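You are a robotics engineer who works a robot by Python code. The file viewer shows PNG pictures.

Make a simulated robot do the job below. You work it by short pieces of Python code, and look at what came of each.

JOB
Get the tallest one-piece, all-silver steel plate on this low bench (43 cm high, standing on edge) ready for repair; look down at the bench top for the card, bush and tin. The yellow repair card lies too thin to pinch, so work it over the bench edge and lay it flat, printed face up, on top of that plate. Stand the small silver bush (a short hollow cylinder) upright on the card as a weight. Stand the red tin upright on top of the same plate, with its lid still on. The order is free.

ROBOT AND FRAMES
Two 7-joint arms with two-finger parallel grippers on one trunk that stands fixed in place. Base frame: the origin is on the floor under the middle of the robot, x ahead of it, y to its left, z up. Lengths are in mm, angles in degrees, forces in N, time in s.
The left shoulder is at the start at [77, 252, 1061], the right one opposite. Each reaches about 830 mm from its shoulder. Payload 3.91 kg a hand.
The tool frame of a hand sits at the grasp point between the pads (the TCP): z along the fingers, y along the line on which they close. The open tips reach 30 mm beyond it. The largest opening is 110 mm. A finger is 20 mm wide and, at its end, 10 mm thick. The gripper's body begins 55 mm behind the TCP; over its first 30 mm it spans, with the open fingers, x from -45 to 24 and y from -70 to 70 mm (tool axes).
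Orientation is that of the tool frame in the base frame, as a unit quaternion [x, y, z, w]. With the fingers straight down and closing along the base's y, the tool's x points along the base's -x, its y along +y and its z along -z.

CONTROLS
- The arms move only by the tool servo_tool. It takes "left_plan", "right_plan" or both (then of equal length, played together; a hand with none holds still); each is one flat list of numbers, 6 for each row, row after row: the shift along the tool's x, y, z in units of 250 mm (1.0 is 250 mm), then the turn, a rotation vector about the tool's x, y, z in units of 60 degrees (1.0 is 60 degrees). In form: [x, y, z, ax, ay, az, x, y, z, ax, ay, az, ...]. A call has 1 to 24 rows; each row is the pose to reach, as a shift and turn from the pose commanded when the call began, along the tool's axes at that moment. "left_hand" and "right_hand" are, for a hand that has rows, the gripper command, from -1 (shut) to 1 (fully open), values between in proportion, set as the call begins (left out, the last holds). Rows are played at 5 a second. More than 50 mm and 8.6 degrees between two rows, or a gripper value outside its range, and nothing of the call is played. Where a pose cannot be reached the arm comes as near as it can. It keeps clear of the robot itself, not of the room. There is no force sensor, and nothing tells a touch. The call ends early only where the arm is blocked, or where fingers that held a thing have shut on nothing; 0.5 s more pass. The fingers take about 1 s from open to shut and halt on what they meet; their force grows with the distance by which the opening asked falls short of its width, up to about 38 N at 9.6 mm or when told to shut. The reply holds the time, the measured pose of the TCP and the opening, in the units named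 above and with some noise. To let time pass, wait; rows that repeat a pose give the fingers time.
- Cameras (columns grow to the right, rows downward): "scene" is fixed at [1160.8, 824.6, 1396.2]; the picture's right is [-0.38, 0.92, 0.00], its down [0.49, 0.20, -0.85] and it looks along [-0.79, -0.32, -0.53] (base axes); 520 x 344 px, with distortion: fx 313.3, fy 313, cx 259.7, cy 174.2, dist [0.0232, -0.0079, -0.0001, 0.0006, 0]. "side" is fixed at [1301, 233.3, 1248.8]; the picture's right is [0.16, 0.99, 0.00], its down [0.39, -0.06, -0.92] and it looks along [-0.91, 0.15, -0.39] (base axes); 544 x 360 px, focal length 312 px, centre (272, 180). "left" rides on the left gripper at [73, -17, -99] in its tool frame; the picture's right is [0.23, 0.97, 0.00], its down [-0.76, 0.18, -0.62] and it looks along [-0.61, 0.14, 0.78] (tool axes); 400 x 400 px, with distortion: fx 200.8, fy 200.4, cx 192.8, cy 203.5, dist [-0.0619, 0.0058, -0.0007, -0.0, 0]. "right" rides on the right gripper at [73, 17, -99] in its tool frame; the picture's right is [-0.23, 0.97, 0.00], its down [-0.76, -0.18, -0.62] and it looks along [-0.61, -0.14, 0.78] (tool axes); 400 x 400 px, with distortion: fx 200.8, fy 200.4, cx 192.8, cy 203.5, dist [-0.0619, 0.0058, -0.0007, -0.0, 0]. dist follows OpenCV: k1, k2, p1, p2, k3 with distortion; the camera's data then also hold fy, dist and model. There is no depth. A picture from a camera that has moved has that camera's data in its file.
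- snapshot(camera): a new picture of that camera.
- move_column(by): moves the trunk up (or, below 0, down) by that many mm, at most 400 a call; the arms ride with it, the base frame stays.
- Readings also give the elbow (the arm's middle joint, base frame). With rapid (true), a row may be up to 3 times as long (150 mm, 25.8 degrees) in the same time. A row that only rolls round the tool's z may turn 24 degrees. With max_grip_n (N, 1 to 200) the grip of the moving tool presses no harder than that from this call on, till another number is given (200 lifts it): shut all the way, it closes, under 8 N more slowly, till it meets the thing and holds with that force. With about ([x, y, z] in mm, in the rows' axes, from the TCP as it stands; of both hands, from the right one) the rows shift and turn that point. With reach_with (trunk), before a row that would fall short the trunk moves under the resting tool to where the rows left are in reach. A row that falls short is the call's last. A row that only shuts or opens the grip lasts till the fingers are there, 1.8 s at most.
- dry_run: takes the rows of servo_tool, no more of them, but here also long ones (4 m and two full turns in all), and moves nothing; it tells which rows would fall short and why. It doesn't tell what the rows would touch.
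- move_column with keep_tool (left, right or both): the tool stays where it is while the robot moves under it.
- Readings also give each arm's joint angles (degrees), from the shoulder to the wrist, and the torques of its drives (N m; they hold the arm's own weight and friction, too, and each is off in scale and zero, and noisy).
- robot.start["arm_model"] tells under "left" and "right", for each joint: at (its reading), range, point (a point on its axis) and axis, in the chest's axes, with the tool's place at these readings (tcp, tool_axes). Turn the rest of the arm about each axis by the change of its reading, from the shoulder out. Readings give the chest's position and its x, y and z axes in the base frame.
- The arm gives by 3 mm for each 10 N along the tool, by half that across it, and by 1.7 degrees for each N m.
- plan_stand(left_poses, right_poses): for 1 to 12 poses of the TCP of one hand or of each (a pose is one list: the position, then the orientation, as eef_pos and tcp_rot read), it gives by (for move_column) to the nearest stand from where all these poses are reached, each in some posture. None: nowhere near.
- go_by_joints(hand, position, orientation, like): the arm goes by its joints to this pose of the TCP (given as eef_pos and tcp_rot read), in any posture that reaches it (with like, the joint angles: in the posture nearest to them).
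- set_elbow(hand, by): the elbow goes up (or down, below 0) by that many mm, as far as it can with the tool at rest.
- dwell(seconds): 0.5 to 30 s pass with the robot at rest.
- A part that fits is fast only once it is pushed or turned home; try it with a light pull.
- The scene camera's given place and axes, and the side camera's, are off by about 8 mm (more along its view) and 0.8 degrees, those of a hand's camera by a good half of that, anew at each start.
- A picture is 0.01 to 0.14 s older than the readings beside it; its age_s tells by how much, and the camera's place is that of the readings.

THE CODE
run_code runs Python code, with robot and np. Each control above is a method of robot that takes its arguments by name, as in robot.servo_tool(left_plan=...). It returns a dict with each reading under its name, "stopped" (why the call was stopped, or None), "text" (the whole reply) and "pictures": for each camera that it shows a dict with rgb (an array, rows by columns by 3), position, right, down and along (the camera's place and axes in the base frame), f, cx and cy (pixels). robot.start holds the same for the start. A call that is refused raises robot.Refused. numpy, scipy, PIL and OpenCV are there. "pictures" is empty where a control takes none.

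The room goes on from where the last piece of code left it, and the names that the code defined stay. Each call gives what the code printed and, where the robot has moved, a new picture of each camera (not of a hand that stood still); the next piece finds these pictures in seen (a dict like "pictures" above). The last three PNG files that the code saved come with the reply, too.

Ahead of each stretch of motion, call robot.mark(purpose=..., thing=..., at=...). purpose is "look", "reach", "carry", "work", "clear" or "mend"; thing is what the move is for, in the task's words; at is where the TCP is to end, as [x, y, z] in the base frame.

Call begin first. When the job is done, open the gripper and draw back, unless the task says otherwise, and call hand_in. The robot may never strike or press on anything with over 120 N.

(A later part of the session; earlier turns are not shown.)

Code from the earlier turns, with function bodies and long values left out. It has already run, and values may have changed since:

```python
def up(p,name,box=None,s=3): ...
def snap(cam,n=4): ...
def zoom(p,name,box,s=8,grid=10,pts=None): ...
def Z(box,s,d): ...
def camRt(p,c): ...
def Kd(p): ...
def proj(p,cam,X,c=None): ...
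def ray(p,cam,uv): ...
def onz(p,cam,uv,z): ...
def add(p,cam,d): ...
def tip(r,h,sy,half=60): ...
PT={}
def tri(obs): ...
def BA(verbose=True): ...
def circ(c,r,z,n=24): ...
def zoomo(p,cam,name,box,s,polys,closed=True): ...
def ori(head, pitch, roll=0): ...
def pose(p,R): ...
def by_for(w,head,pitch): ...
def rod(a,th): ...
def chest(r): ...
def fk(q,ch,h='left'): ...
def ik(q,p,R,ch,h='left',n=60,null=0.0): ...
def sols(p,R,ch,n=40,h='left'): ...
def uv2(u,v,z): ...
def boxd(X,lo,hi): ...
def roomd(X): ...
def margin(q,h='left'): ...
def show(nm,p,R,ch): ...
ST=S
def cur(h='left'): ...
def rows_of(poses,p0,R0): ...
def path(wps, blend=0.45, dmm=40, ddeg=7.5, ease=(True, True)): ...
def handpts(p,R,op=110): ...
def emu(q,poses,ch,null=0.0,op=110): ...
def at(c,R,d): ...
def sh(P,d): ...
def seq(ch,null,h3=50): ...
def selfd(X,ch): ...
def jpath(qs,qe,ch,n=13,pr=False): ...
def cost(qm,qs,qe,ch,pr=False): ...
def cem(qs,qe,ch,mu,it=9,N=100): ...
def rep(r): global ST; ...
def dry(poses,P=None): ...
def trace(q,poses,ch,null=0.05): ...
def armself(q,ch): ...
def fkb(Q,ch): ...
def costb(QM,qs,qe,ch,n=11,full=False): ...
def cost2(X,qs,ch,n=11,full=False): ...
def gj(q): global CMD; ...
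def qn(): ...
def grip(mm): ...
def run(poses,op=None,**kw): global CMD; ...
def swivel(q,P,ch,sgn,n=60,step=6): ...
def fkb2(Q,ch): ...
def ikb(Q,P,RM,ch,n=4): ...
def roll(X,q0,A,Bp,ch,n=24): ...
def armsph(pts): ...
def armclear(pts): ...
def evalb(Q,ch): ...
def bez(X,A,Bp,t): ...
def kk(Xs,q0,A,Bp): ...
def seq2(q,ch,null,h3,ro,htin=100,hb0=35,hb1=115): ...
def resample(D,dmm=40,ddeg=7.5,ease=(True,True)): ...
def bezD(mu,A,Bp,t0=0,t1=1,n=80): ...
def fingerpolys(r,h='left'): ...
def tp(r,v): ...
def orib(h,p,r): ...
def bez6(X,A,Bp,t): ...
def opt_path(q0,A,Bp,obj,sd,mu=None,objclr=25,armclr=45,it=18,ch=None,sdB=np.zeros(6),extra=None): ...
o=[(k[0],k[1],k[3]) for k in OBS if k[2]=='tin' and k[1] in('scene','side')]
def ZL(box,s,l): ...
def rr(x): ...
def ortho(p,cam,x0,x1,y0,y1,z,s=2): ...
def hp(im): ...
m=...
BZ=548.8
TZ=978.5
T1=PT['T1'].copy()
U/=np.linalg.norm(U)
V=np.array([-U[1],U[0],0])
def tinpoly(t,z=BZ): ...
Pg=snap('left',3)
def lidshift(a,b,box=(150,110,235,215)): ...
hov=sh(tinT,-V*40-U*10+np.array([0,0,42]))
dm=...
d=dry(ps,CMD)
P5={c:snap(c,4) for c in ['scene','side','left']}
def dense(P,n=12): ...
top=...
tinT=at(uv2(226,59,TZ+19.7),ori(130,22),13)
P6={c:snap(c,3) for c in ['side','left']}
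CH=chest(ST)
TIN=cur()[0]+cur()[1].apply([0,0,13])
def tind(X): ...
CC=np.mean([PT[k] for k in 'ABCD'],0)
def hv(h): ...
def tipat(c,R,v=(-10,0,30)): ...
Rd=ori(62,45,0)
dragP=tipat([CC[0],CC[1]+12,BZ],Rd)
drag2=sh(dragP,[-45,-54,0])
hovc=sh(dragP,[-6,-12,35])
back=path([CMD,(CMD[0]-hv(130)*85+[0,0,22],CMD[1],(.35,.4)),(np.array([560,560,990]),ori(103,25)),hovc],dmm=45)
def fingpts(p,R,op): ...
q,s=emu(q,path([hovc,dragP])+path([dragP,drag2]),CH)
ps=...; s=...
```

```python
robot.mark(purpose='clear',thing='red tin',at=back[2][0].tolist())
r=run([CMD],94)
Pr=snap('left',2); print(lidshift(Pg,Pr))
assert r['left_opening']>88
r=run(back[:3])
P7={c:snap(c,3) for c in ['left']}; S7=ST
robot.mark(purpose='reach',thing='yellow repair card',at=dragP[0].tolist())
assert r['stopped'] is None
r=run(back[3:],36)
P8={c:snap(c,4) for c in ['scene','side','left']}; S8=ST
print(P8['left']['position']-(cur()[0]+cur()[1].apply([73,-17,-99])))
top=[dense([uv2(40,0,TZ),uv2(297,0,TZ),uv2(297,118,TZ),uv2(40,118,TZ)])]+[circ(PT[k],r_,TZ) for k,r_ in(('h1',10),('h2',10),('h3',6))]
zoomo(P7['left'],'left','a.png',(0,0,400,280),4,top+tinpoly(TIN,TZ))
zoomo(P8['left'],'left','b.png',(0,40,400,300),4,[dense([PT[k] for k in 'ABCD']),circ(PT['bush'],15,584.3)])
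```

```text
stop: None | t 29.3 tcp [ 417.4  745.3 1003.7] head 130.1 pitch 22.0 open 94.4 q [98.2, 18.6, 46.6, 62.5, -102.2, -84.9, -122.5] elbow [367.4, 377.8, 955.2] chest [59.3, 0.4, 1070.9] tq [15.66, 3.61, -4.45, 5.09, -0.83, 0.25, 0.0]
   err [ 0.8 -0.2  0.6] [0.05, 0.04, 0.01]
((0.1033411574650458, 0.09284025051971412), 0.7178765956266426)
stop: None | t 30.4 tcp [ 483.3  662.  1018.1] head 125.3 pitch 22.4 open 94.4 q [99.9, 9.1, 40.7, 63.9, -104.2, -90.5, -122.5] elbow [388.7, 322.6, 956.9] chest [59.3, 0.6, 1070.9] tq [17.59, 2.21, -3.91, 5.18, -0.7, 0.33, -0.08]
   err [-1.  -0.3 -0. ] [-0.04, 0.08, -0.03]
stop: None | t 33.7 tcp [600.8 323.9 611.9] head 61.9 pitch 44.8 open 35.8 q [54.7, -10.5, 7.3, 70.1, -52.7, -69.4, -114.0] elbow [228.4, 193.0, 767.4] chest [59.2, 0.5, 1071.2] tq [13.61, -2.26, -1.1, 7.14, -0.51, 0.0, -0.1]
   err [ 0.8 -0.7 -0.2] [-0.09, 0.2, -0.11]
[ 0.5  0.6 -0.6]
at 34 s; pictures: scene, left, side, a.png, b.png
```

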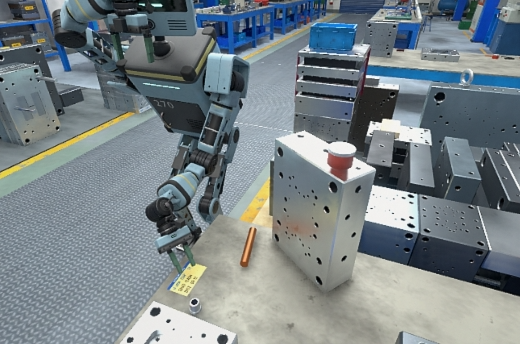

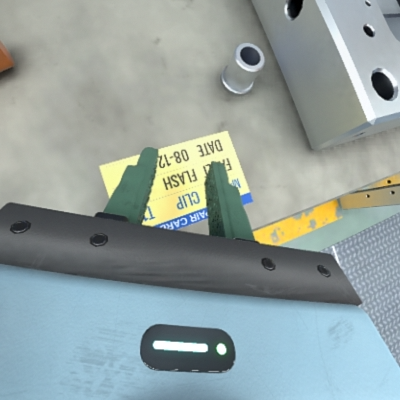

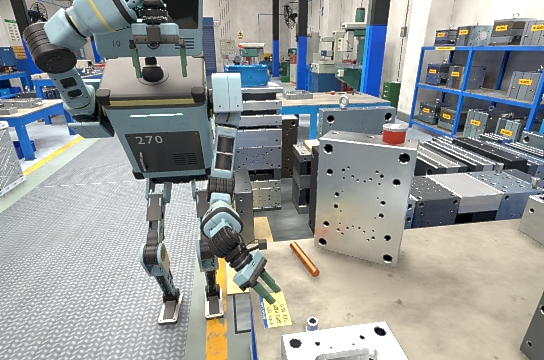

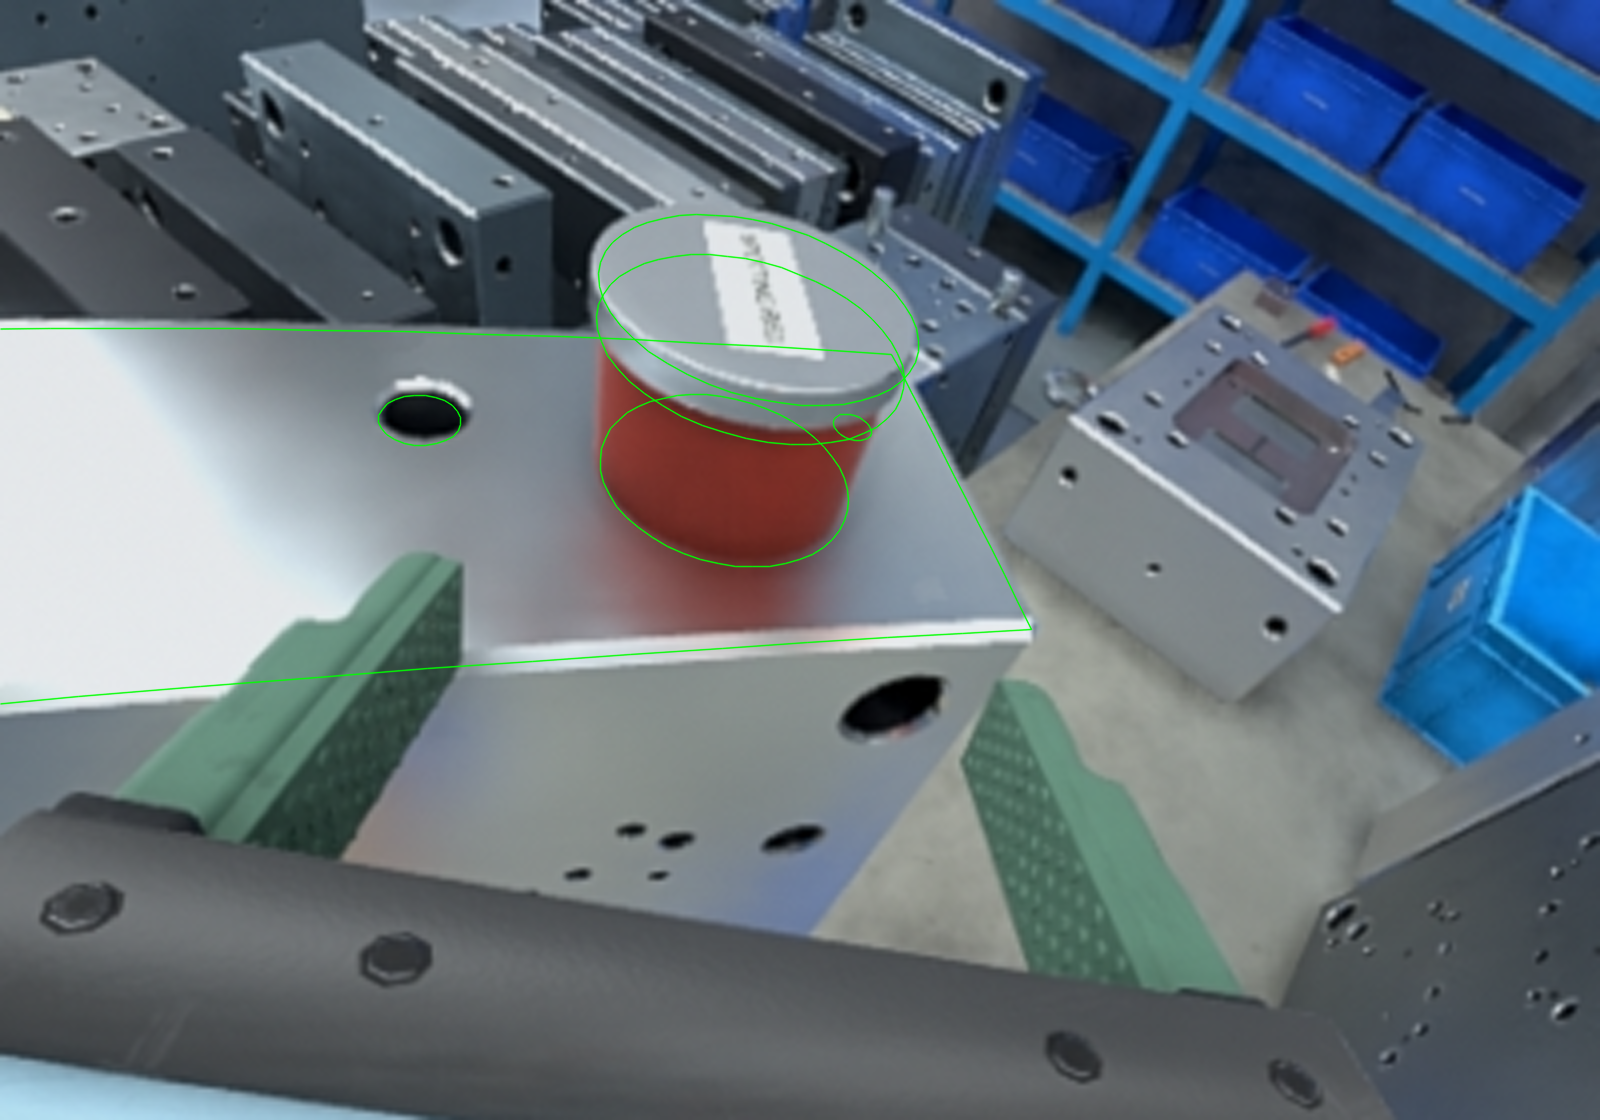

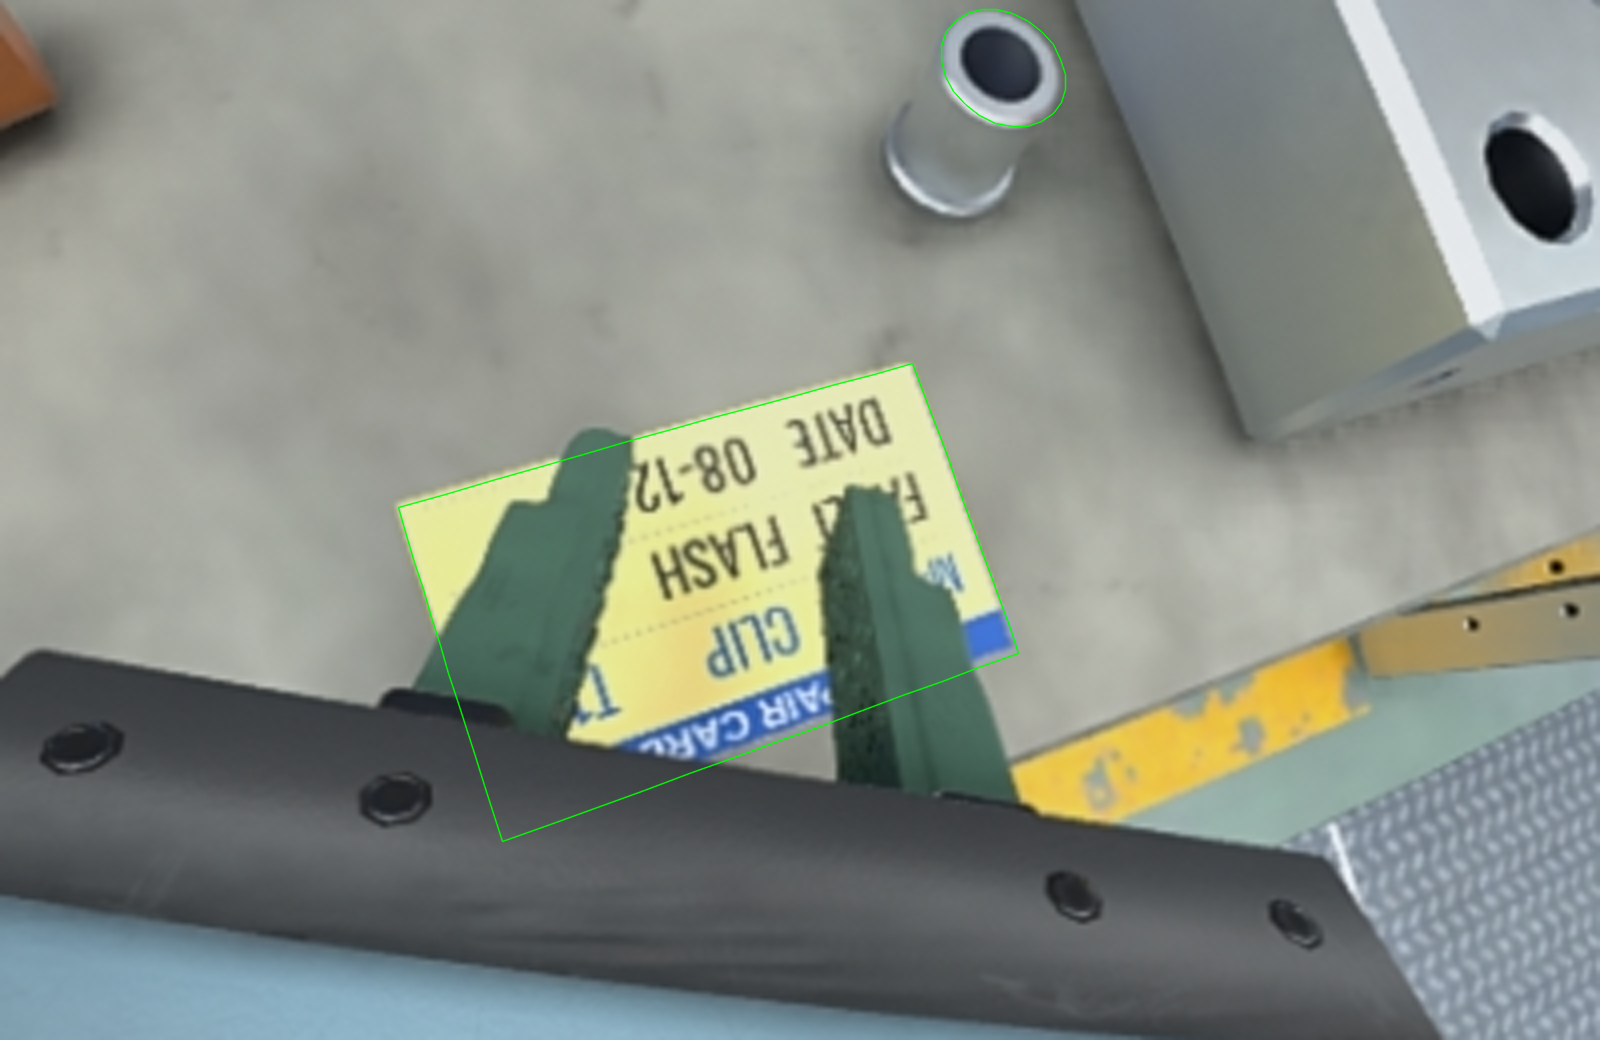

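```python
for nm,uv in Z((0,40),4,dict(e1=(1015,761),e2=(1200,685),e3=(1400,603),e4=(1590,526),B=(396,502),C=(912,362),D=(1015,647),AD=(680,758))).items(): print(nm,onz(P8['left'],'left',uv,549))
robot.mark(purpose='reach',thing='yellow repair card',at=dragP[0].tolist())
dragP=tipat([CC[0],CC[1]+12,BZ+0.5-2.0],Rd)
r=run(path([CMD,dragP],dmm=20))
P9=snap('left',3)
print(P9['position']-(cur()[0]+cur()[1].apply([73,-17,-99])))
zoomo(P9,'left','b.png',(0,40,400,300),4,[dense([PT[k] for k in 'ABCD']),circ(PT['bush'],15,584.3)])
```

```text
e1 [667.2 274.6 549. ]
e2 [723.7 275.5 549. ]
e3 [796.  276.1 549. ]
e4 [880.9 276.1 549. ]
B [548.6 376.  549. ]
C [676.2 377.1 549. ]
D [677.  300.9 549. ]
AD [590.6 302.1 549. ]
stop: None | t 34.8 tcp [606.2 336.6 577.9] head 61.8 pitch 44.7 open 36.2 q [56.7, -8.1, 7.6, 60.6, -53.1, -64.4, -108.2] elbow [241.6, 207.1, 772.5] chest [59.7, 0.1, 1071.4] tq [12.8, -1.7, -0.63, 5.65, -0.18, 0.08, 0.01]
   err [0.2 0.  2.3] [-0.14, 0.3, -0.14]
[ 0.8 -0.2 -1.2]
at 35 s; pictures: scene, left, side, b.png
```

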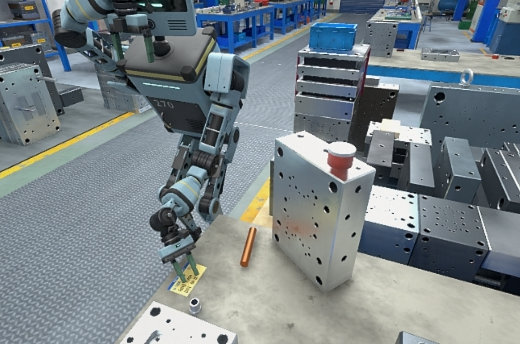

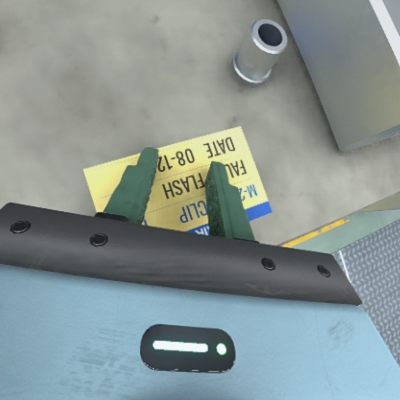

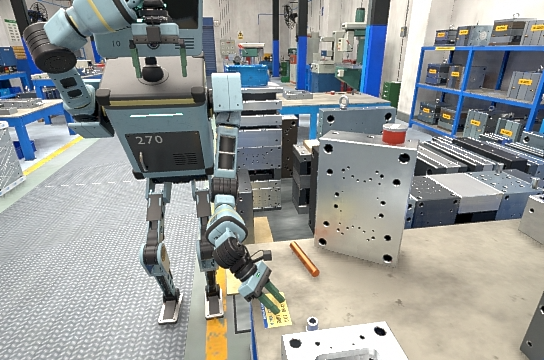

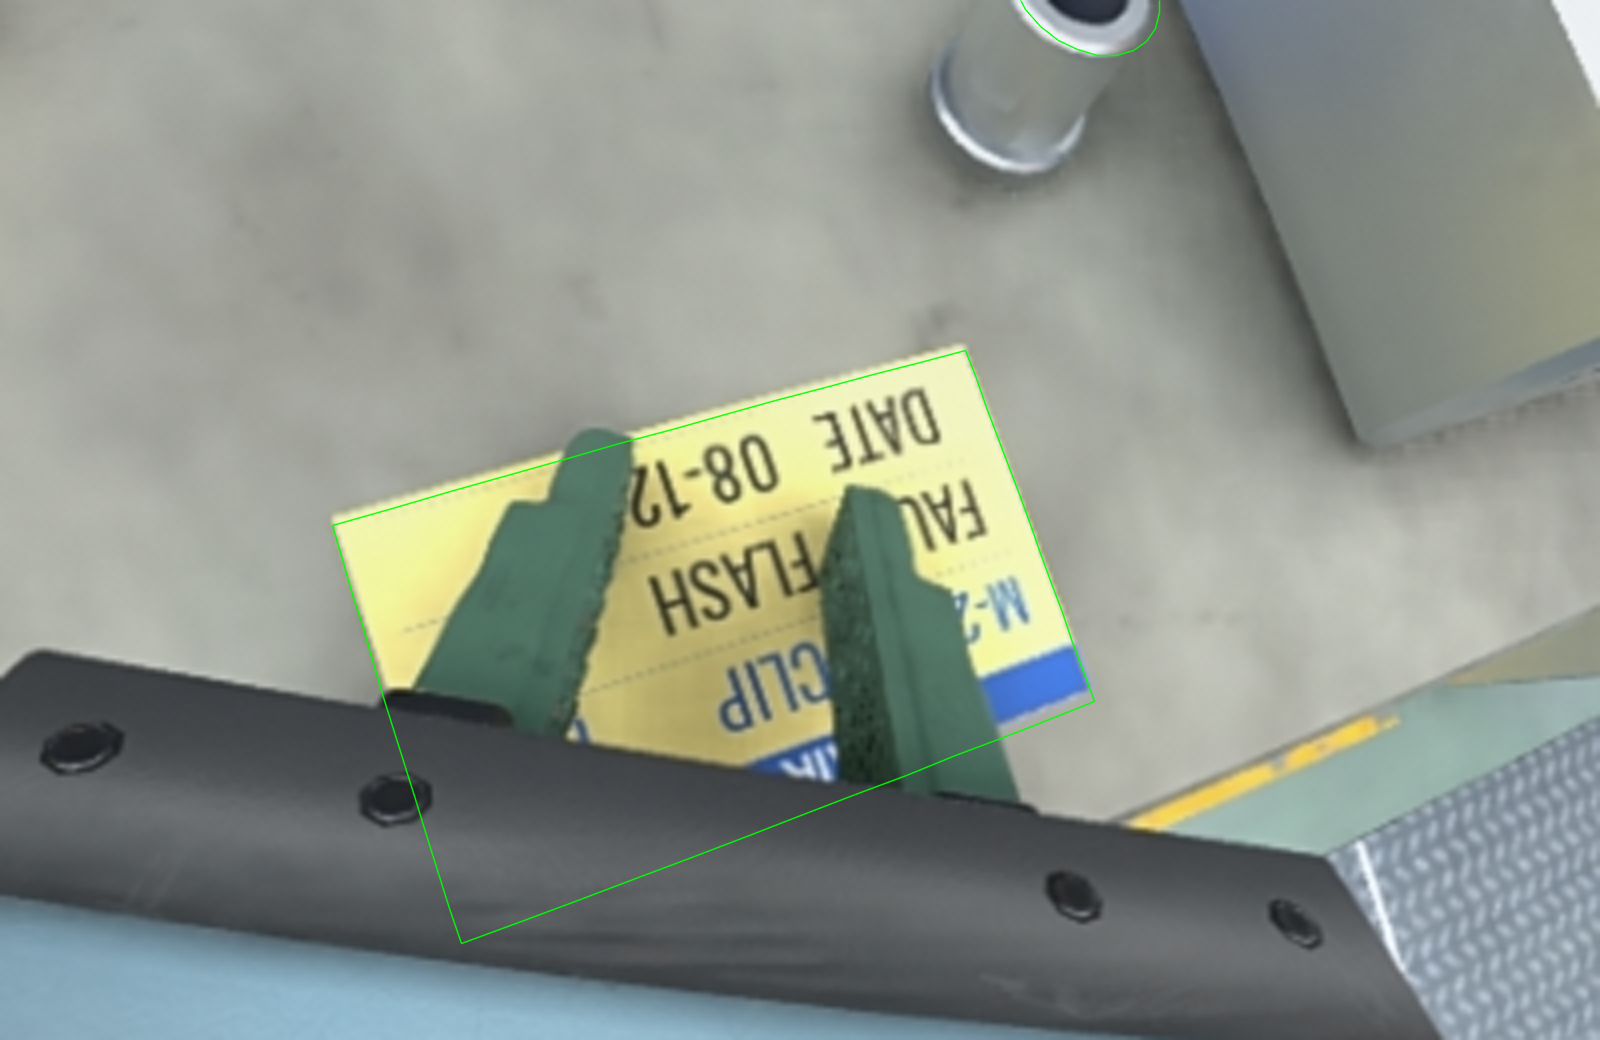

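```python
drag2=sh(dragP,[-45,-55,-0.6])
robot.mark(purpose='work',thing='yellow repair card',at=drag2[0].tolist())
ps=path([CMD,drag2],dmm=13); ps=[(np.r_[P_[0][:2],drag2[0][2]],P_[1]) for P_ in ps]
r=run(ps)
P10={c:snap(c,4) for c in ['scene','side','left']}; S10=ST
print(P10['left']['position']-(cur()[0]+cur()[1].apply([73,-17,-99])))
card0=np.array([[549.3,300.5,549.5],[548.6,376,549.5],[676.2,377.1,549.5],[677,301.4,549.5]])
card1=card0+[-45,-55,0]
edge=np.linspace([450,273.7,548.8],[800,275.5,548.8],20)
zoomo(P10['left'],'left','a.png',(0,40,400,300),4,[dense(card1),edge],closed=False)
zoomo(P10['side'],'side','b.png',(215,260,300,335),12,[card1,edge])
zoomo(P10['scene'],'scene','c.png',(145,225,230,300),12,[card1,edge])
```

```text
stop: None | t 36.6 tcp [563.5 282.4 579.1] head 61.8 pitch 44.4 open 35.8 q [48.0, -11.6, 0.6, 71.3, -54.7, -70.4, -105.9] elbow [193.1, 184.4, 754.3] chest [59.9, 0.3, 1071.7] tq [8.53, -5.51, -1.24, 4.85, 0.37, -0.35, 0.07]
   err [2.5 0.8 4.1] [-0.18, 0.59, -0.11]
[-0.6 -0.1 -1.8]
at 37 s; pictures: scene, left, side, a.png, b.png, c.png
```

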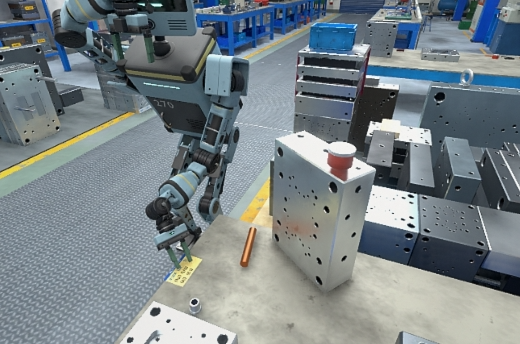

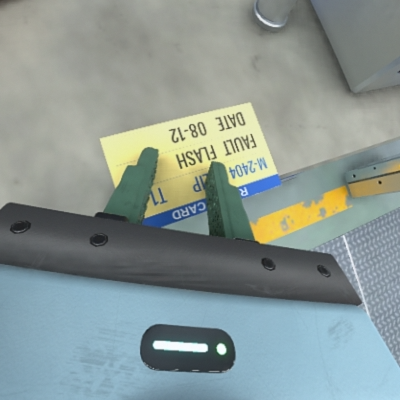

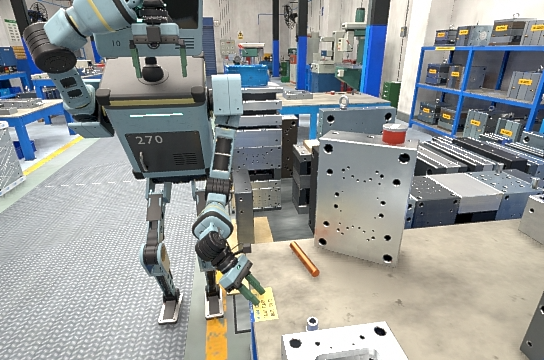

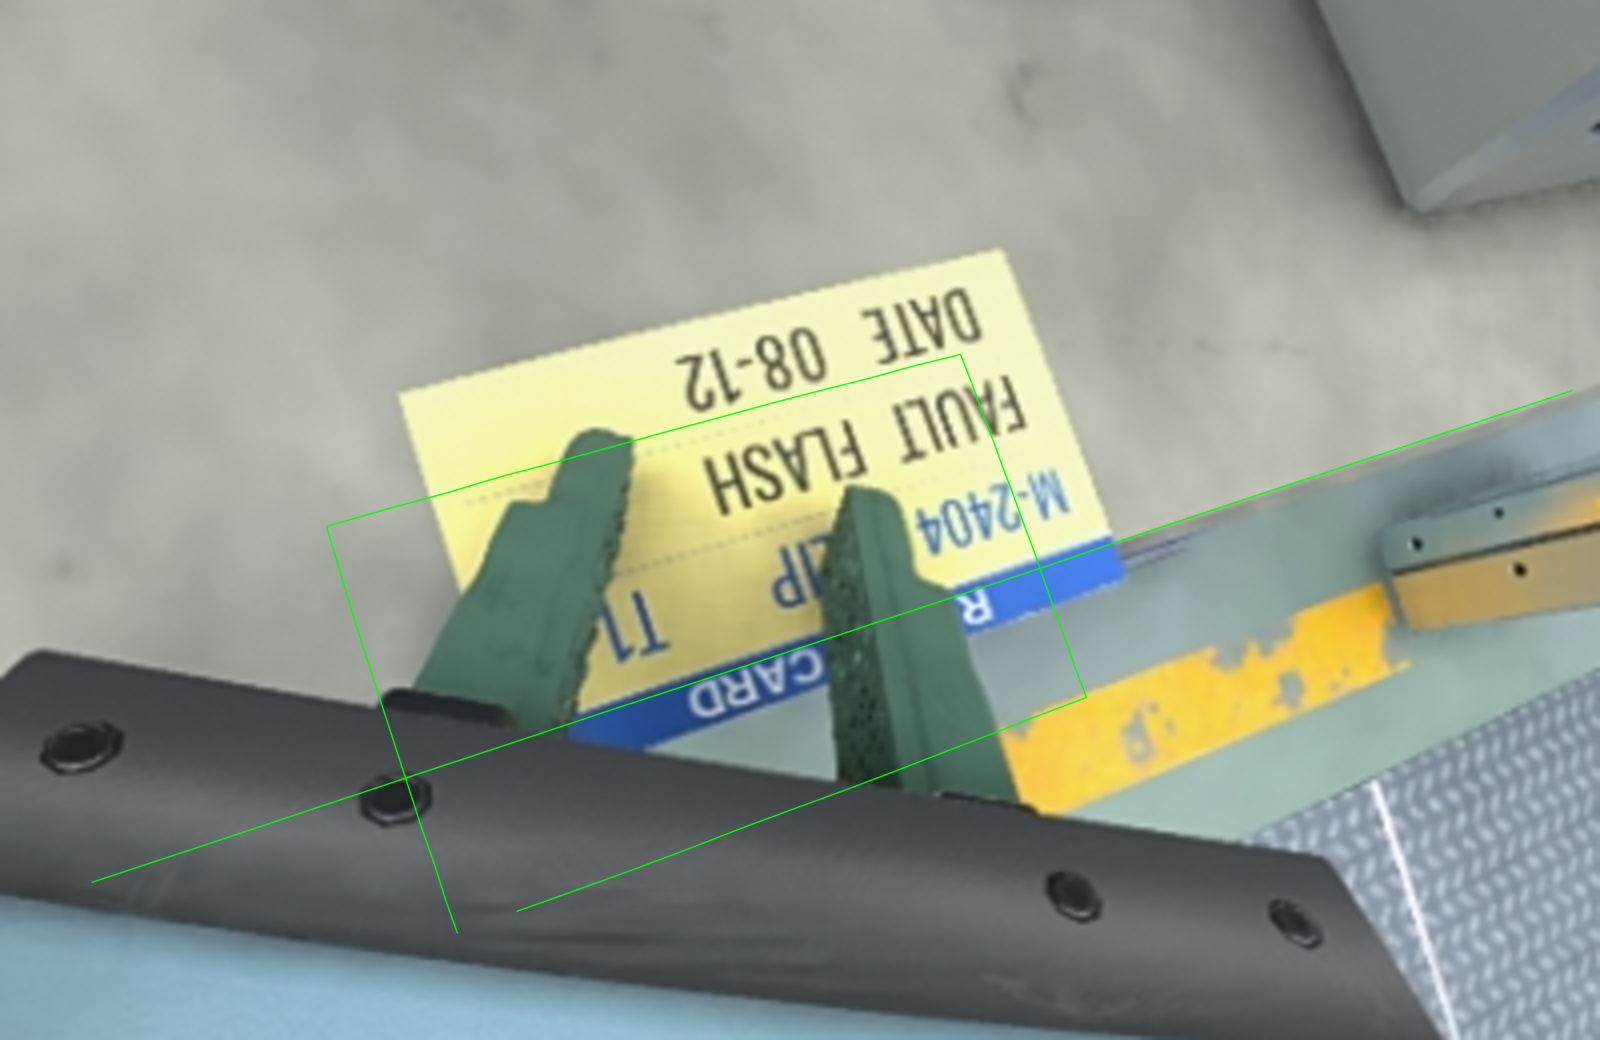

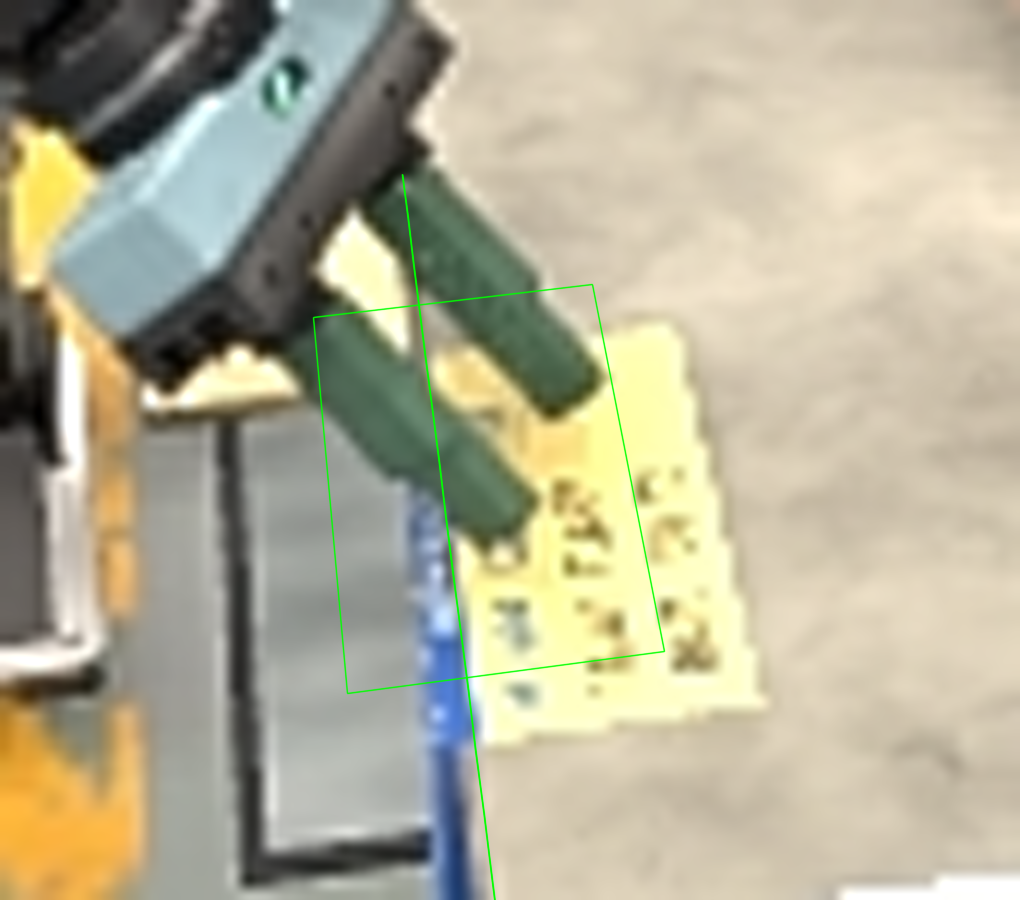

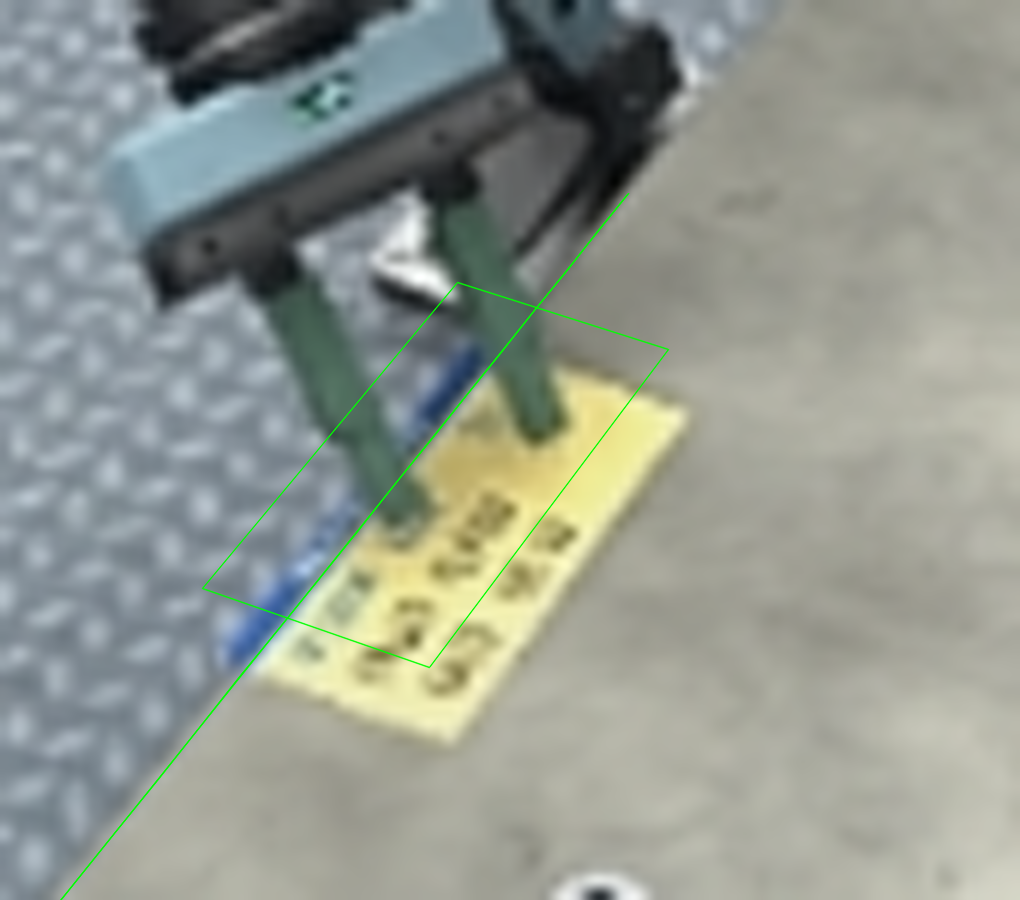

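```python
for nm,uv in Z((0,40),4,dict(B=(398,394),C=(1002,247),D=(1128,578),AD=(645,750),e=(1250,508))).items(): print(nm,onz(P10['left'],'left',uv,549.5))
d3=tipat([584,321,BZ+0.5-1.4],Rd); d4=sh(d3,[-19,-20,0])
robot.mark(purpose='work',thing='yellow repair card',at=d4[0].tolist())
a=CMD[0]; b_=d3[0]
ps=[(a+[2,3,9],Rd),((a+b_)/2+[0,0,13],Rd),(b_+[-1,-2,8],Rd),(b_+[0,0,1.5],Rd),d3]+path([d3,d4],dmm=9)
r=run(ps)
P11={c:snap(c,4) for c in ['scene','side','left']}; S11=ST
print(P11['left']['position']-(cur()[0]+cur()[1].apply([73,-17,-99])))
zoomo(P11['left'],'left','a.png',(0,40,400,300),4,[dense(card1),edge],closed=False)
zoomo(P11['side'],'side','b.png',(215,260,300,335),12,[card1,edge])
zoomo(P11['scene'],'scene','c.png',(145,225,230,300),12,[card1,edge])
```

```text
B [522.2 341.4 549.5]
C [649.5 343.  549.5]
D [650.6 266.7 549.5]
AD [545.  265.2 549.5]
e [686.2 272.6 549.5]
stop: None | t 38.9 tcp [558.8 287.8 578.7] head 61.8 pitch 44.4 open 35.8 q [47.2, -11.0, 0.6, 72.7, -53.8, -70.5, -106.7] elbow [189.2, 187.2, 752.2] chest [60.0, 0.3, 1071.7] tq [9.34, -4.78, -0.79, 5.61, 0.2, -0.3, 0.01]
   err [ 0.4 -0.7  2.5] [-0.18, 0.59, -0.11]
[-0.3  1.2 -1.9]
at 39 s; pictures: scene, left, side, a.png, b.png, c.png
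```

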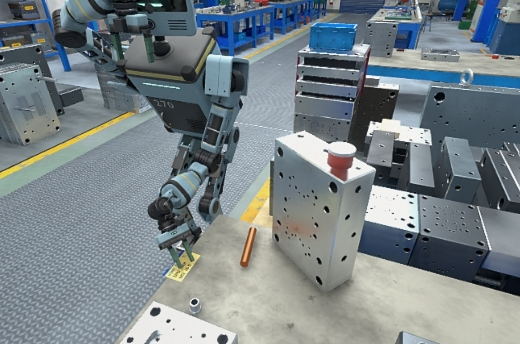

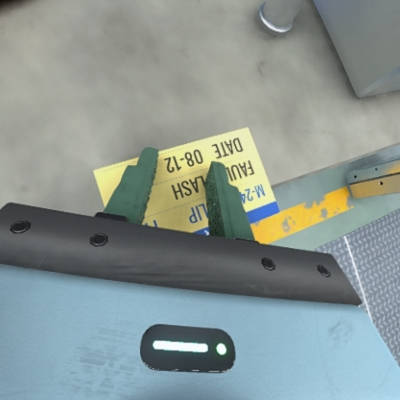

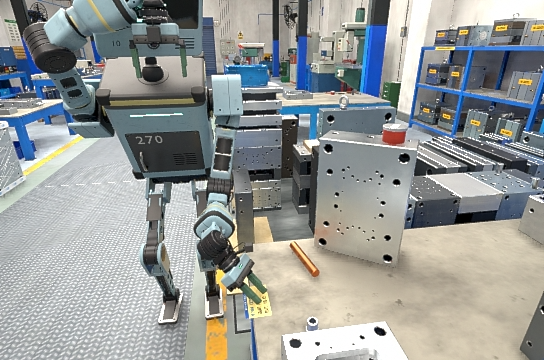

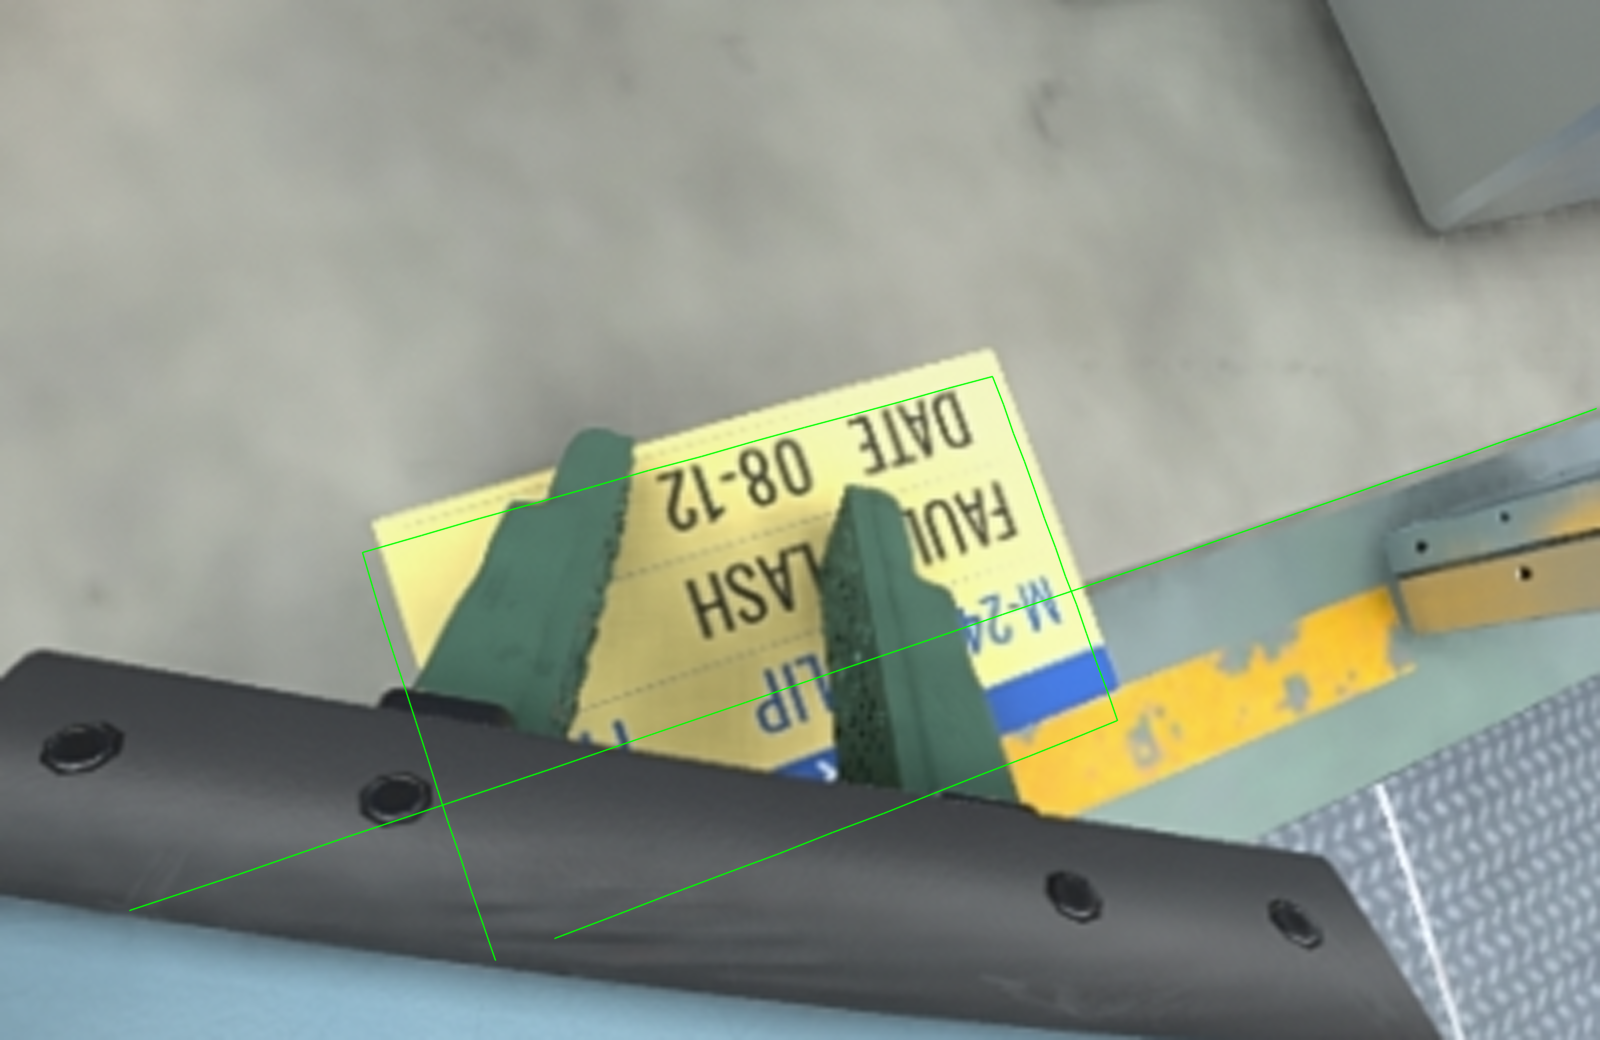

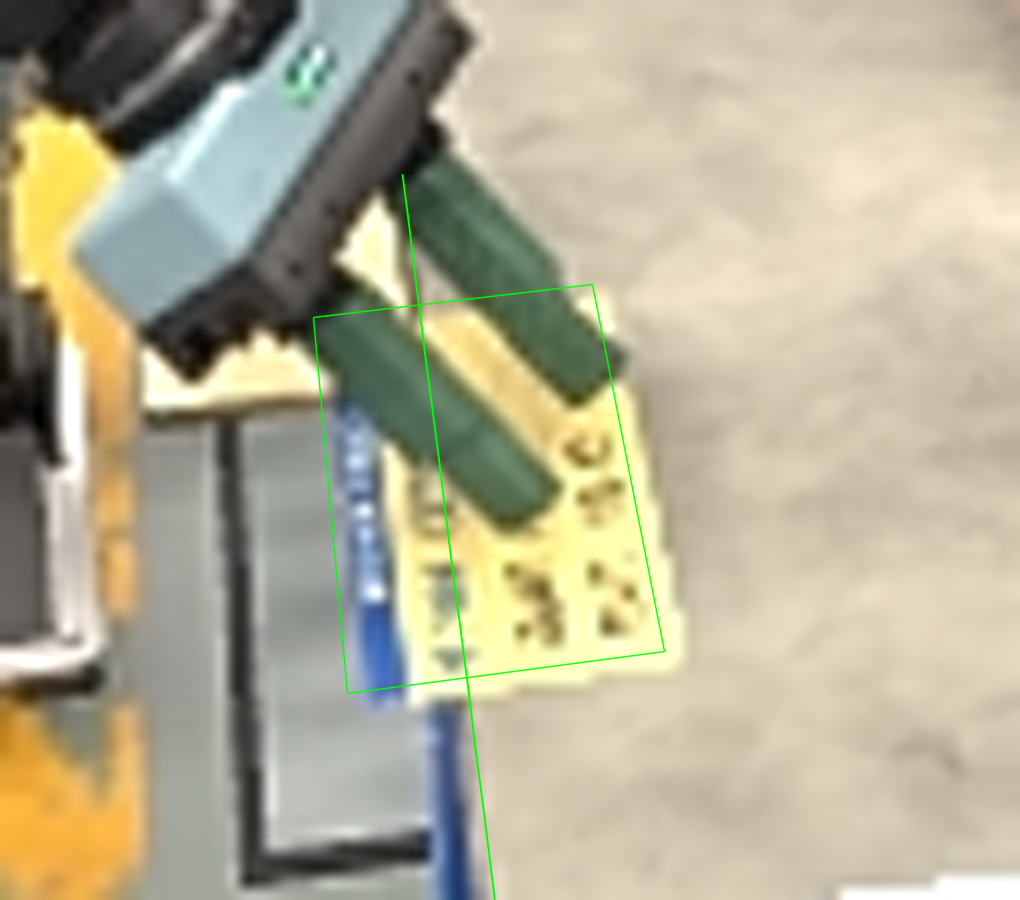

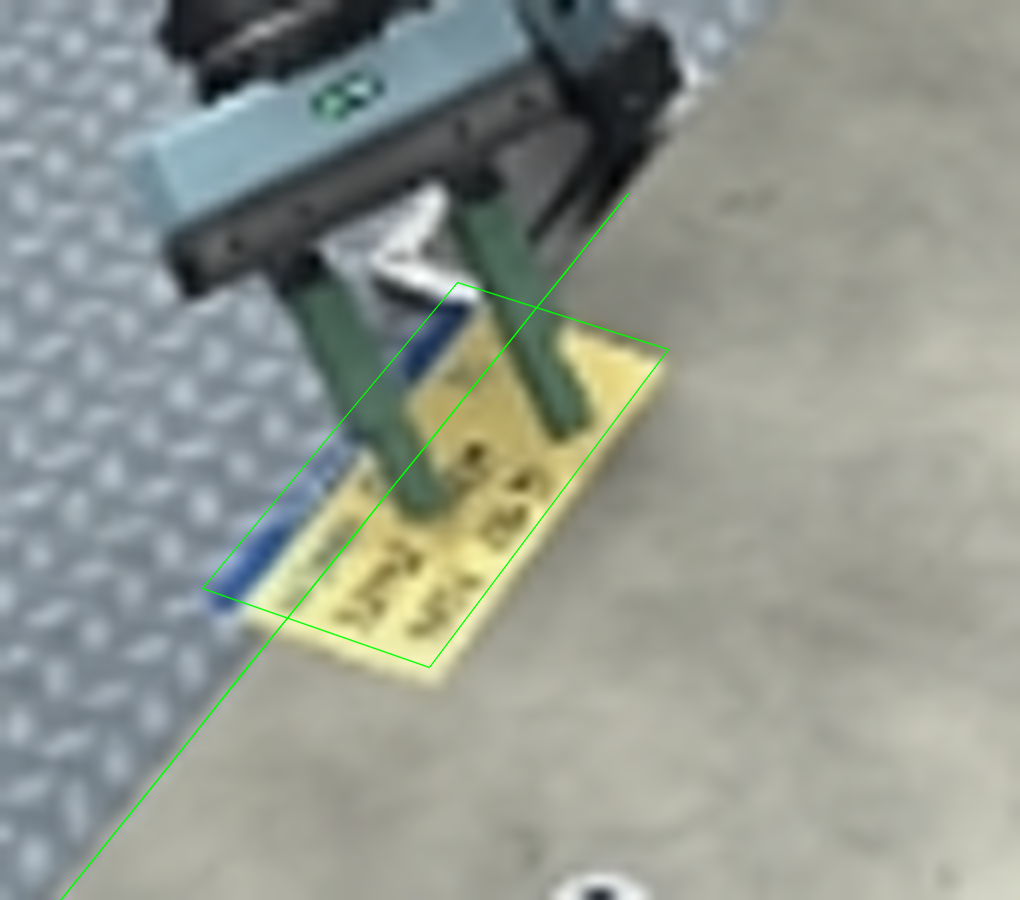

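```python
for nm,uv in Z((0,40),4,dict(B=(371,520),C=(993,347),D=(1119,686),e=(1110,585),e2=(1300,520))).items(): print(nm,onz(P11['left'],'left',uv,549.3))
def roomd(X):
    X=np.atleast_2d(X); L=np.stack([(X-T1)@U,(X-T1)@V,X[:,2]],1)
    return np.minimum(np.minimum(boxd(L,[-1,-1,549],[298,120,979]),boxd(X,[275,273,0],[1100,2000,548.8])),boxd(X,[762,330,549],[1100,597,620]))
def cardd(X): return boxd(np.atleast_2d(X),[500,243,548.8],[632,324,549.8])
Rp=ori(45,0,-90); cp=tipat([556,268.5,550.5],Rp,(10,0,30))
d5=sh(CMD,[-6,-7,0])
W=[d5,(d5[0]+[-3,-6,18],ori(61,43,-4),(.4,.25)),(cp[0]-hv(45)*58+[0,0,22],ori(46,4,-82),(.3,.5)),(cp[0]-hv(45)*48,Rp,(.5,.4)),cp]
ps=[sh(CMD,[-3.5,-4,0]),d5]+path(W,dmm=20,ddeg=8.2)
print(len(ps),emu(qn(),ps,chest(ST),op=36)[1],dry(ps,CMD))
Dn=path(W,dmm=5,ddeg=3)
print([round(cardd(fingpts(*P_,36)).min()) for P_ in Dn]); print([round(roomd(fingpts(*P_,36)).min()) for P_ in Dn]); print([round(min(cardd(handpts(*P_)[4:]).min(),roomd(handpts(*P_)[4:]).min())) for P_ in Dn]); print(cp[0])
```

```text
B [506.7 326.3 549.3]
C [633.9 328.2 549.3]
D [635.2 252.8 549.3]
e [640.9 273.1 549.3]
e2 [692.8 273.1 549.3]
18 q [  48.   -8.  -19.   37. -106.  -72.   37.] elbow [192. 196. 752.] margin 9 armclr 73 bodyclr 22 err 0.4 n 18 every row is in reach
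[0, 5, 9, 11, 10, 9, 8, 7, 6, 4, 3, 1, 0, 0, 1, 2, 3, 1, 2, 1, 1, 2, 1, 0, 0, 1, 3, 6, 8, 10, 11, 12, 13, 14, 15, 15, 16, 16, 16, 16, 16, 16, 16, 16, 16]
[1, 6, 10, 12, 11, 10, 9, 8, 7, 5, 4, 2, 4, 7, 10, 11, 9, 9, 10, 12, 15, 17, 20, 23, 26, 29, 32, 34, 37, 39, 41, 41, 40, 38, 35, 32, 29, 25, 22, 18, 15, 11, 8, 6, 4]
[42, 46, 50, 51, 51, 52, 52, 54, 56, 58, 59, 56, 53, 49, 47, 45, 45, 45, 46, 49, 52, 56, 60, 59, 55, 53, 51, 52, 53, 55, 58, 60, 59, 56, 53, 50, 46, 43, 39, 36, 32, 29, 25, 23, 22]
[541.9 240.2 550.5]
at 39 s; pictures: scene, side
```

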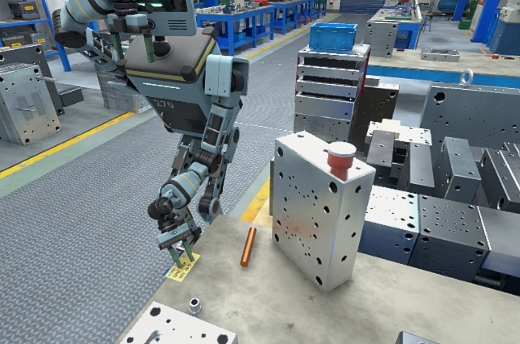

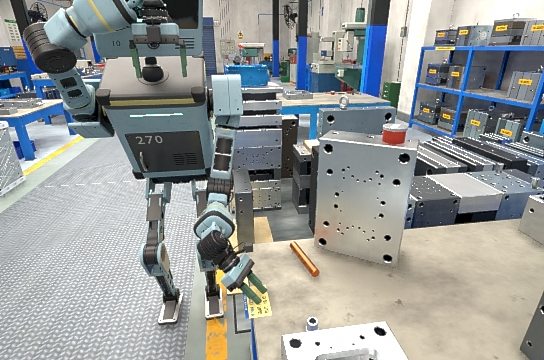

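```python
W=[d5,(d5[0]+[-3,-6,20],ori(61,43,-3),(.4,.3)),(np.array([520,215,590]),ori(54,25,-40),(.5,.5)),(cp[0]-hv(45)*62,Rp,(.3,.35)),cp]
ps=path(W,dmm=22,ddeg=8.2); sl=[sh(CMD,[-3.5,-4,0]),d5]
d=dry(sl+ps,CMD); print(len(ps),emu(qn(),sl+ps,chest(ST),op=36)[1],d)
Dn=path(W,dmm=5,ddeg=3)
def fingd(p,R,op): return p+R.apply([[x,s*(op/2+y),z] for x in(-10,0,10) for s in(-1,1) for y in(0,3,6,10) for z in(30,25,20,10,0,-20,-40)])
cd=[round(cardd(fingd(*P_,36)).min()) for P_ in Dn]; print(cd)
assert min(cd[2:])>=7 and 'every' in d
robot.mark(purpose='work',thing='yellow repair card',at=d5[0].tolist())
r=run(sl)
P12=snap('left',3)
def yellowmask(im):
    f=im.astype(int); return (f[...,0]-f[...,2]>35)&(f[...,1]-f[...,2]>35)&(f[...,2]>70)
o=ortho(P12,'left',590,620,280,350,549.3); m=yellowmask(o); ytop=350-np.argmax(m.mean(1)>.6)/2; print('far edge y',ytop)
assert 317<ytop<325
robot.mark(purpose='reach',thing='yellow repair card',at=cp[0].tolist())
r=run(ps)
P13={c:snap(c,4) for c in ['scene','side','left']}; S13=ST
print(P13['left']['position']-(cur()[0]+cur()[1].apply([73,-17,-99])))
zoomo(P13['left'],'left','a.png',(0,40,400,300),4,[])
zoomo(P13['side'],'side','b.png',(200,255,285,330),12,[card1,edge])
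zoomo(P13['scene'],'scene','c.png',(135,215,220,290),12,[card1,edge])
```

```text
16 q [  48.   -7.  -22.   37. -104.  -73.   37.] elbow [193. 199. 752.] margin 8 armclr 72 bodyclr 22 err 0.4 n 18 every row is in reach
[0, 5, 10, 13, 14, 14, 14, 13, 12, 11, 10, 8, 7, 6, 4, 2, 1, 2, 4, 2, 3, 3, 1, 3, 5, 6, 8, 10, 11, 13, 15, 17, 18, 19, 18, 17, 16, 16, 16, 16, 16, 16, 16, 16, 16, 16]
Traceback (most recent call last):
  File "code56", line 8, in <module>
    assert min(cd[2:])>=7 and 'every' in d
           ^^^^^^^^^^^^^^^^^^^^^^^^^^^^^^^
AssertionError
at 39 s; pictures: scene, side
```

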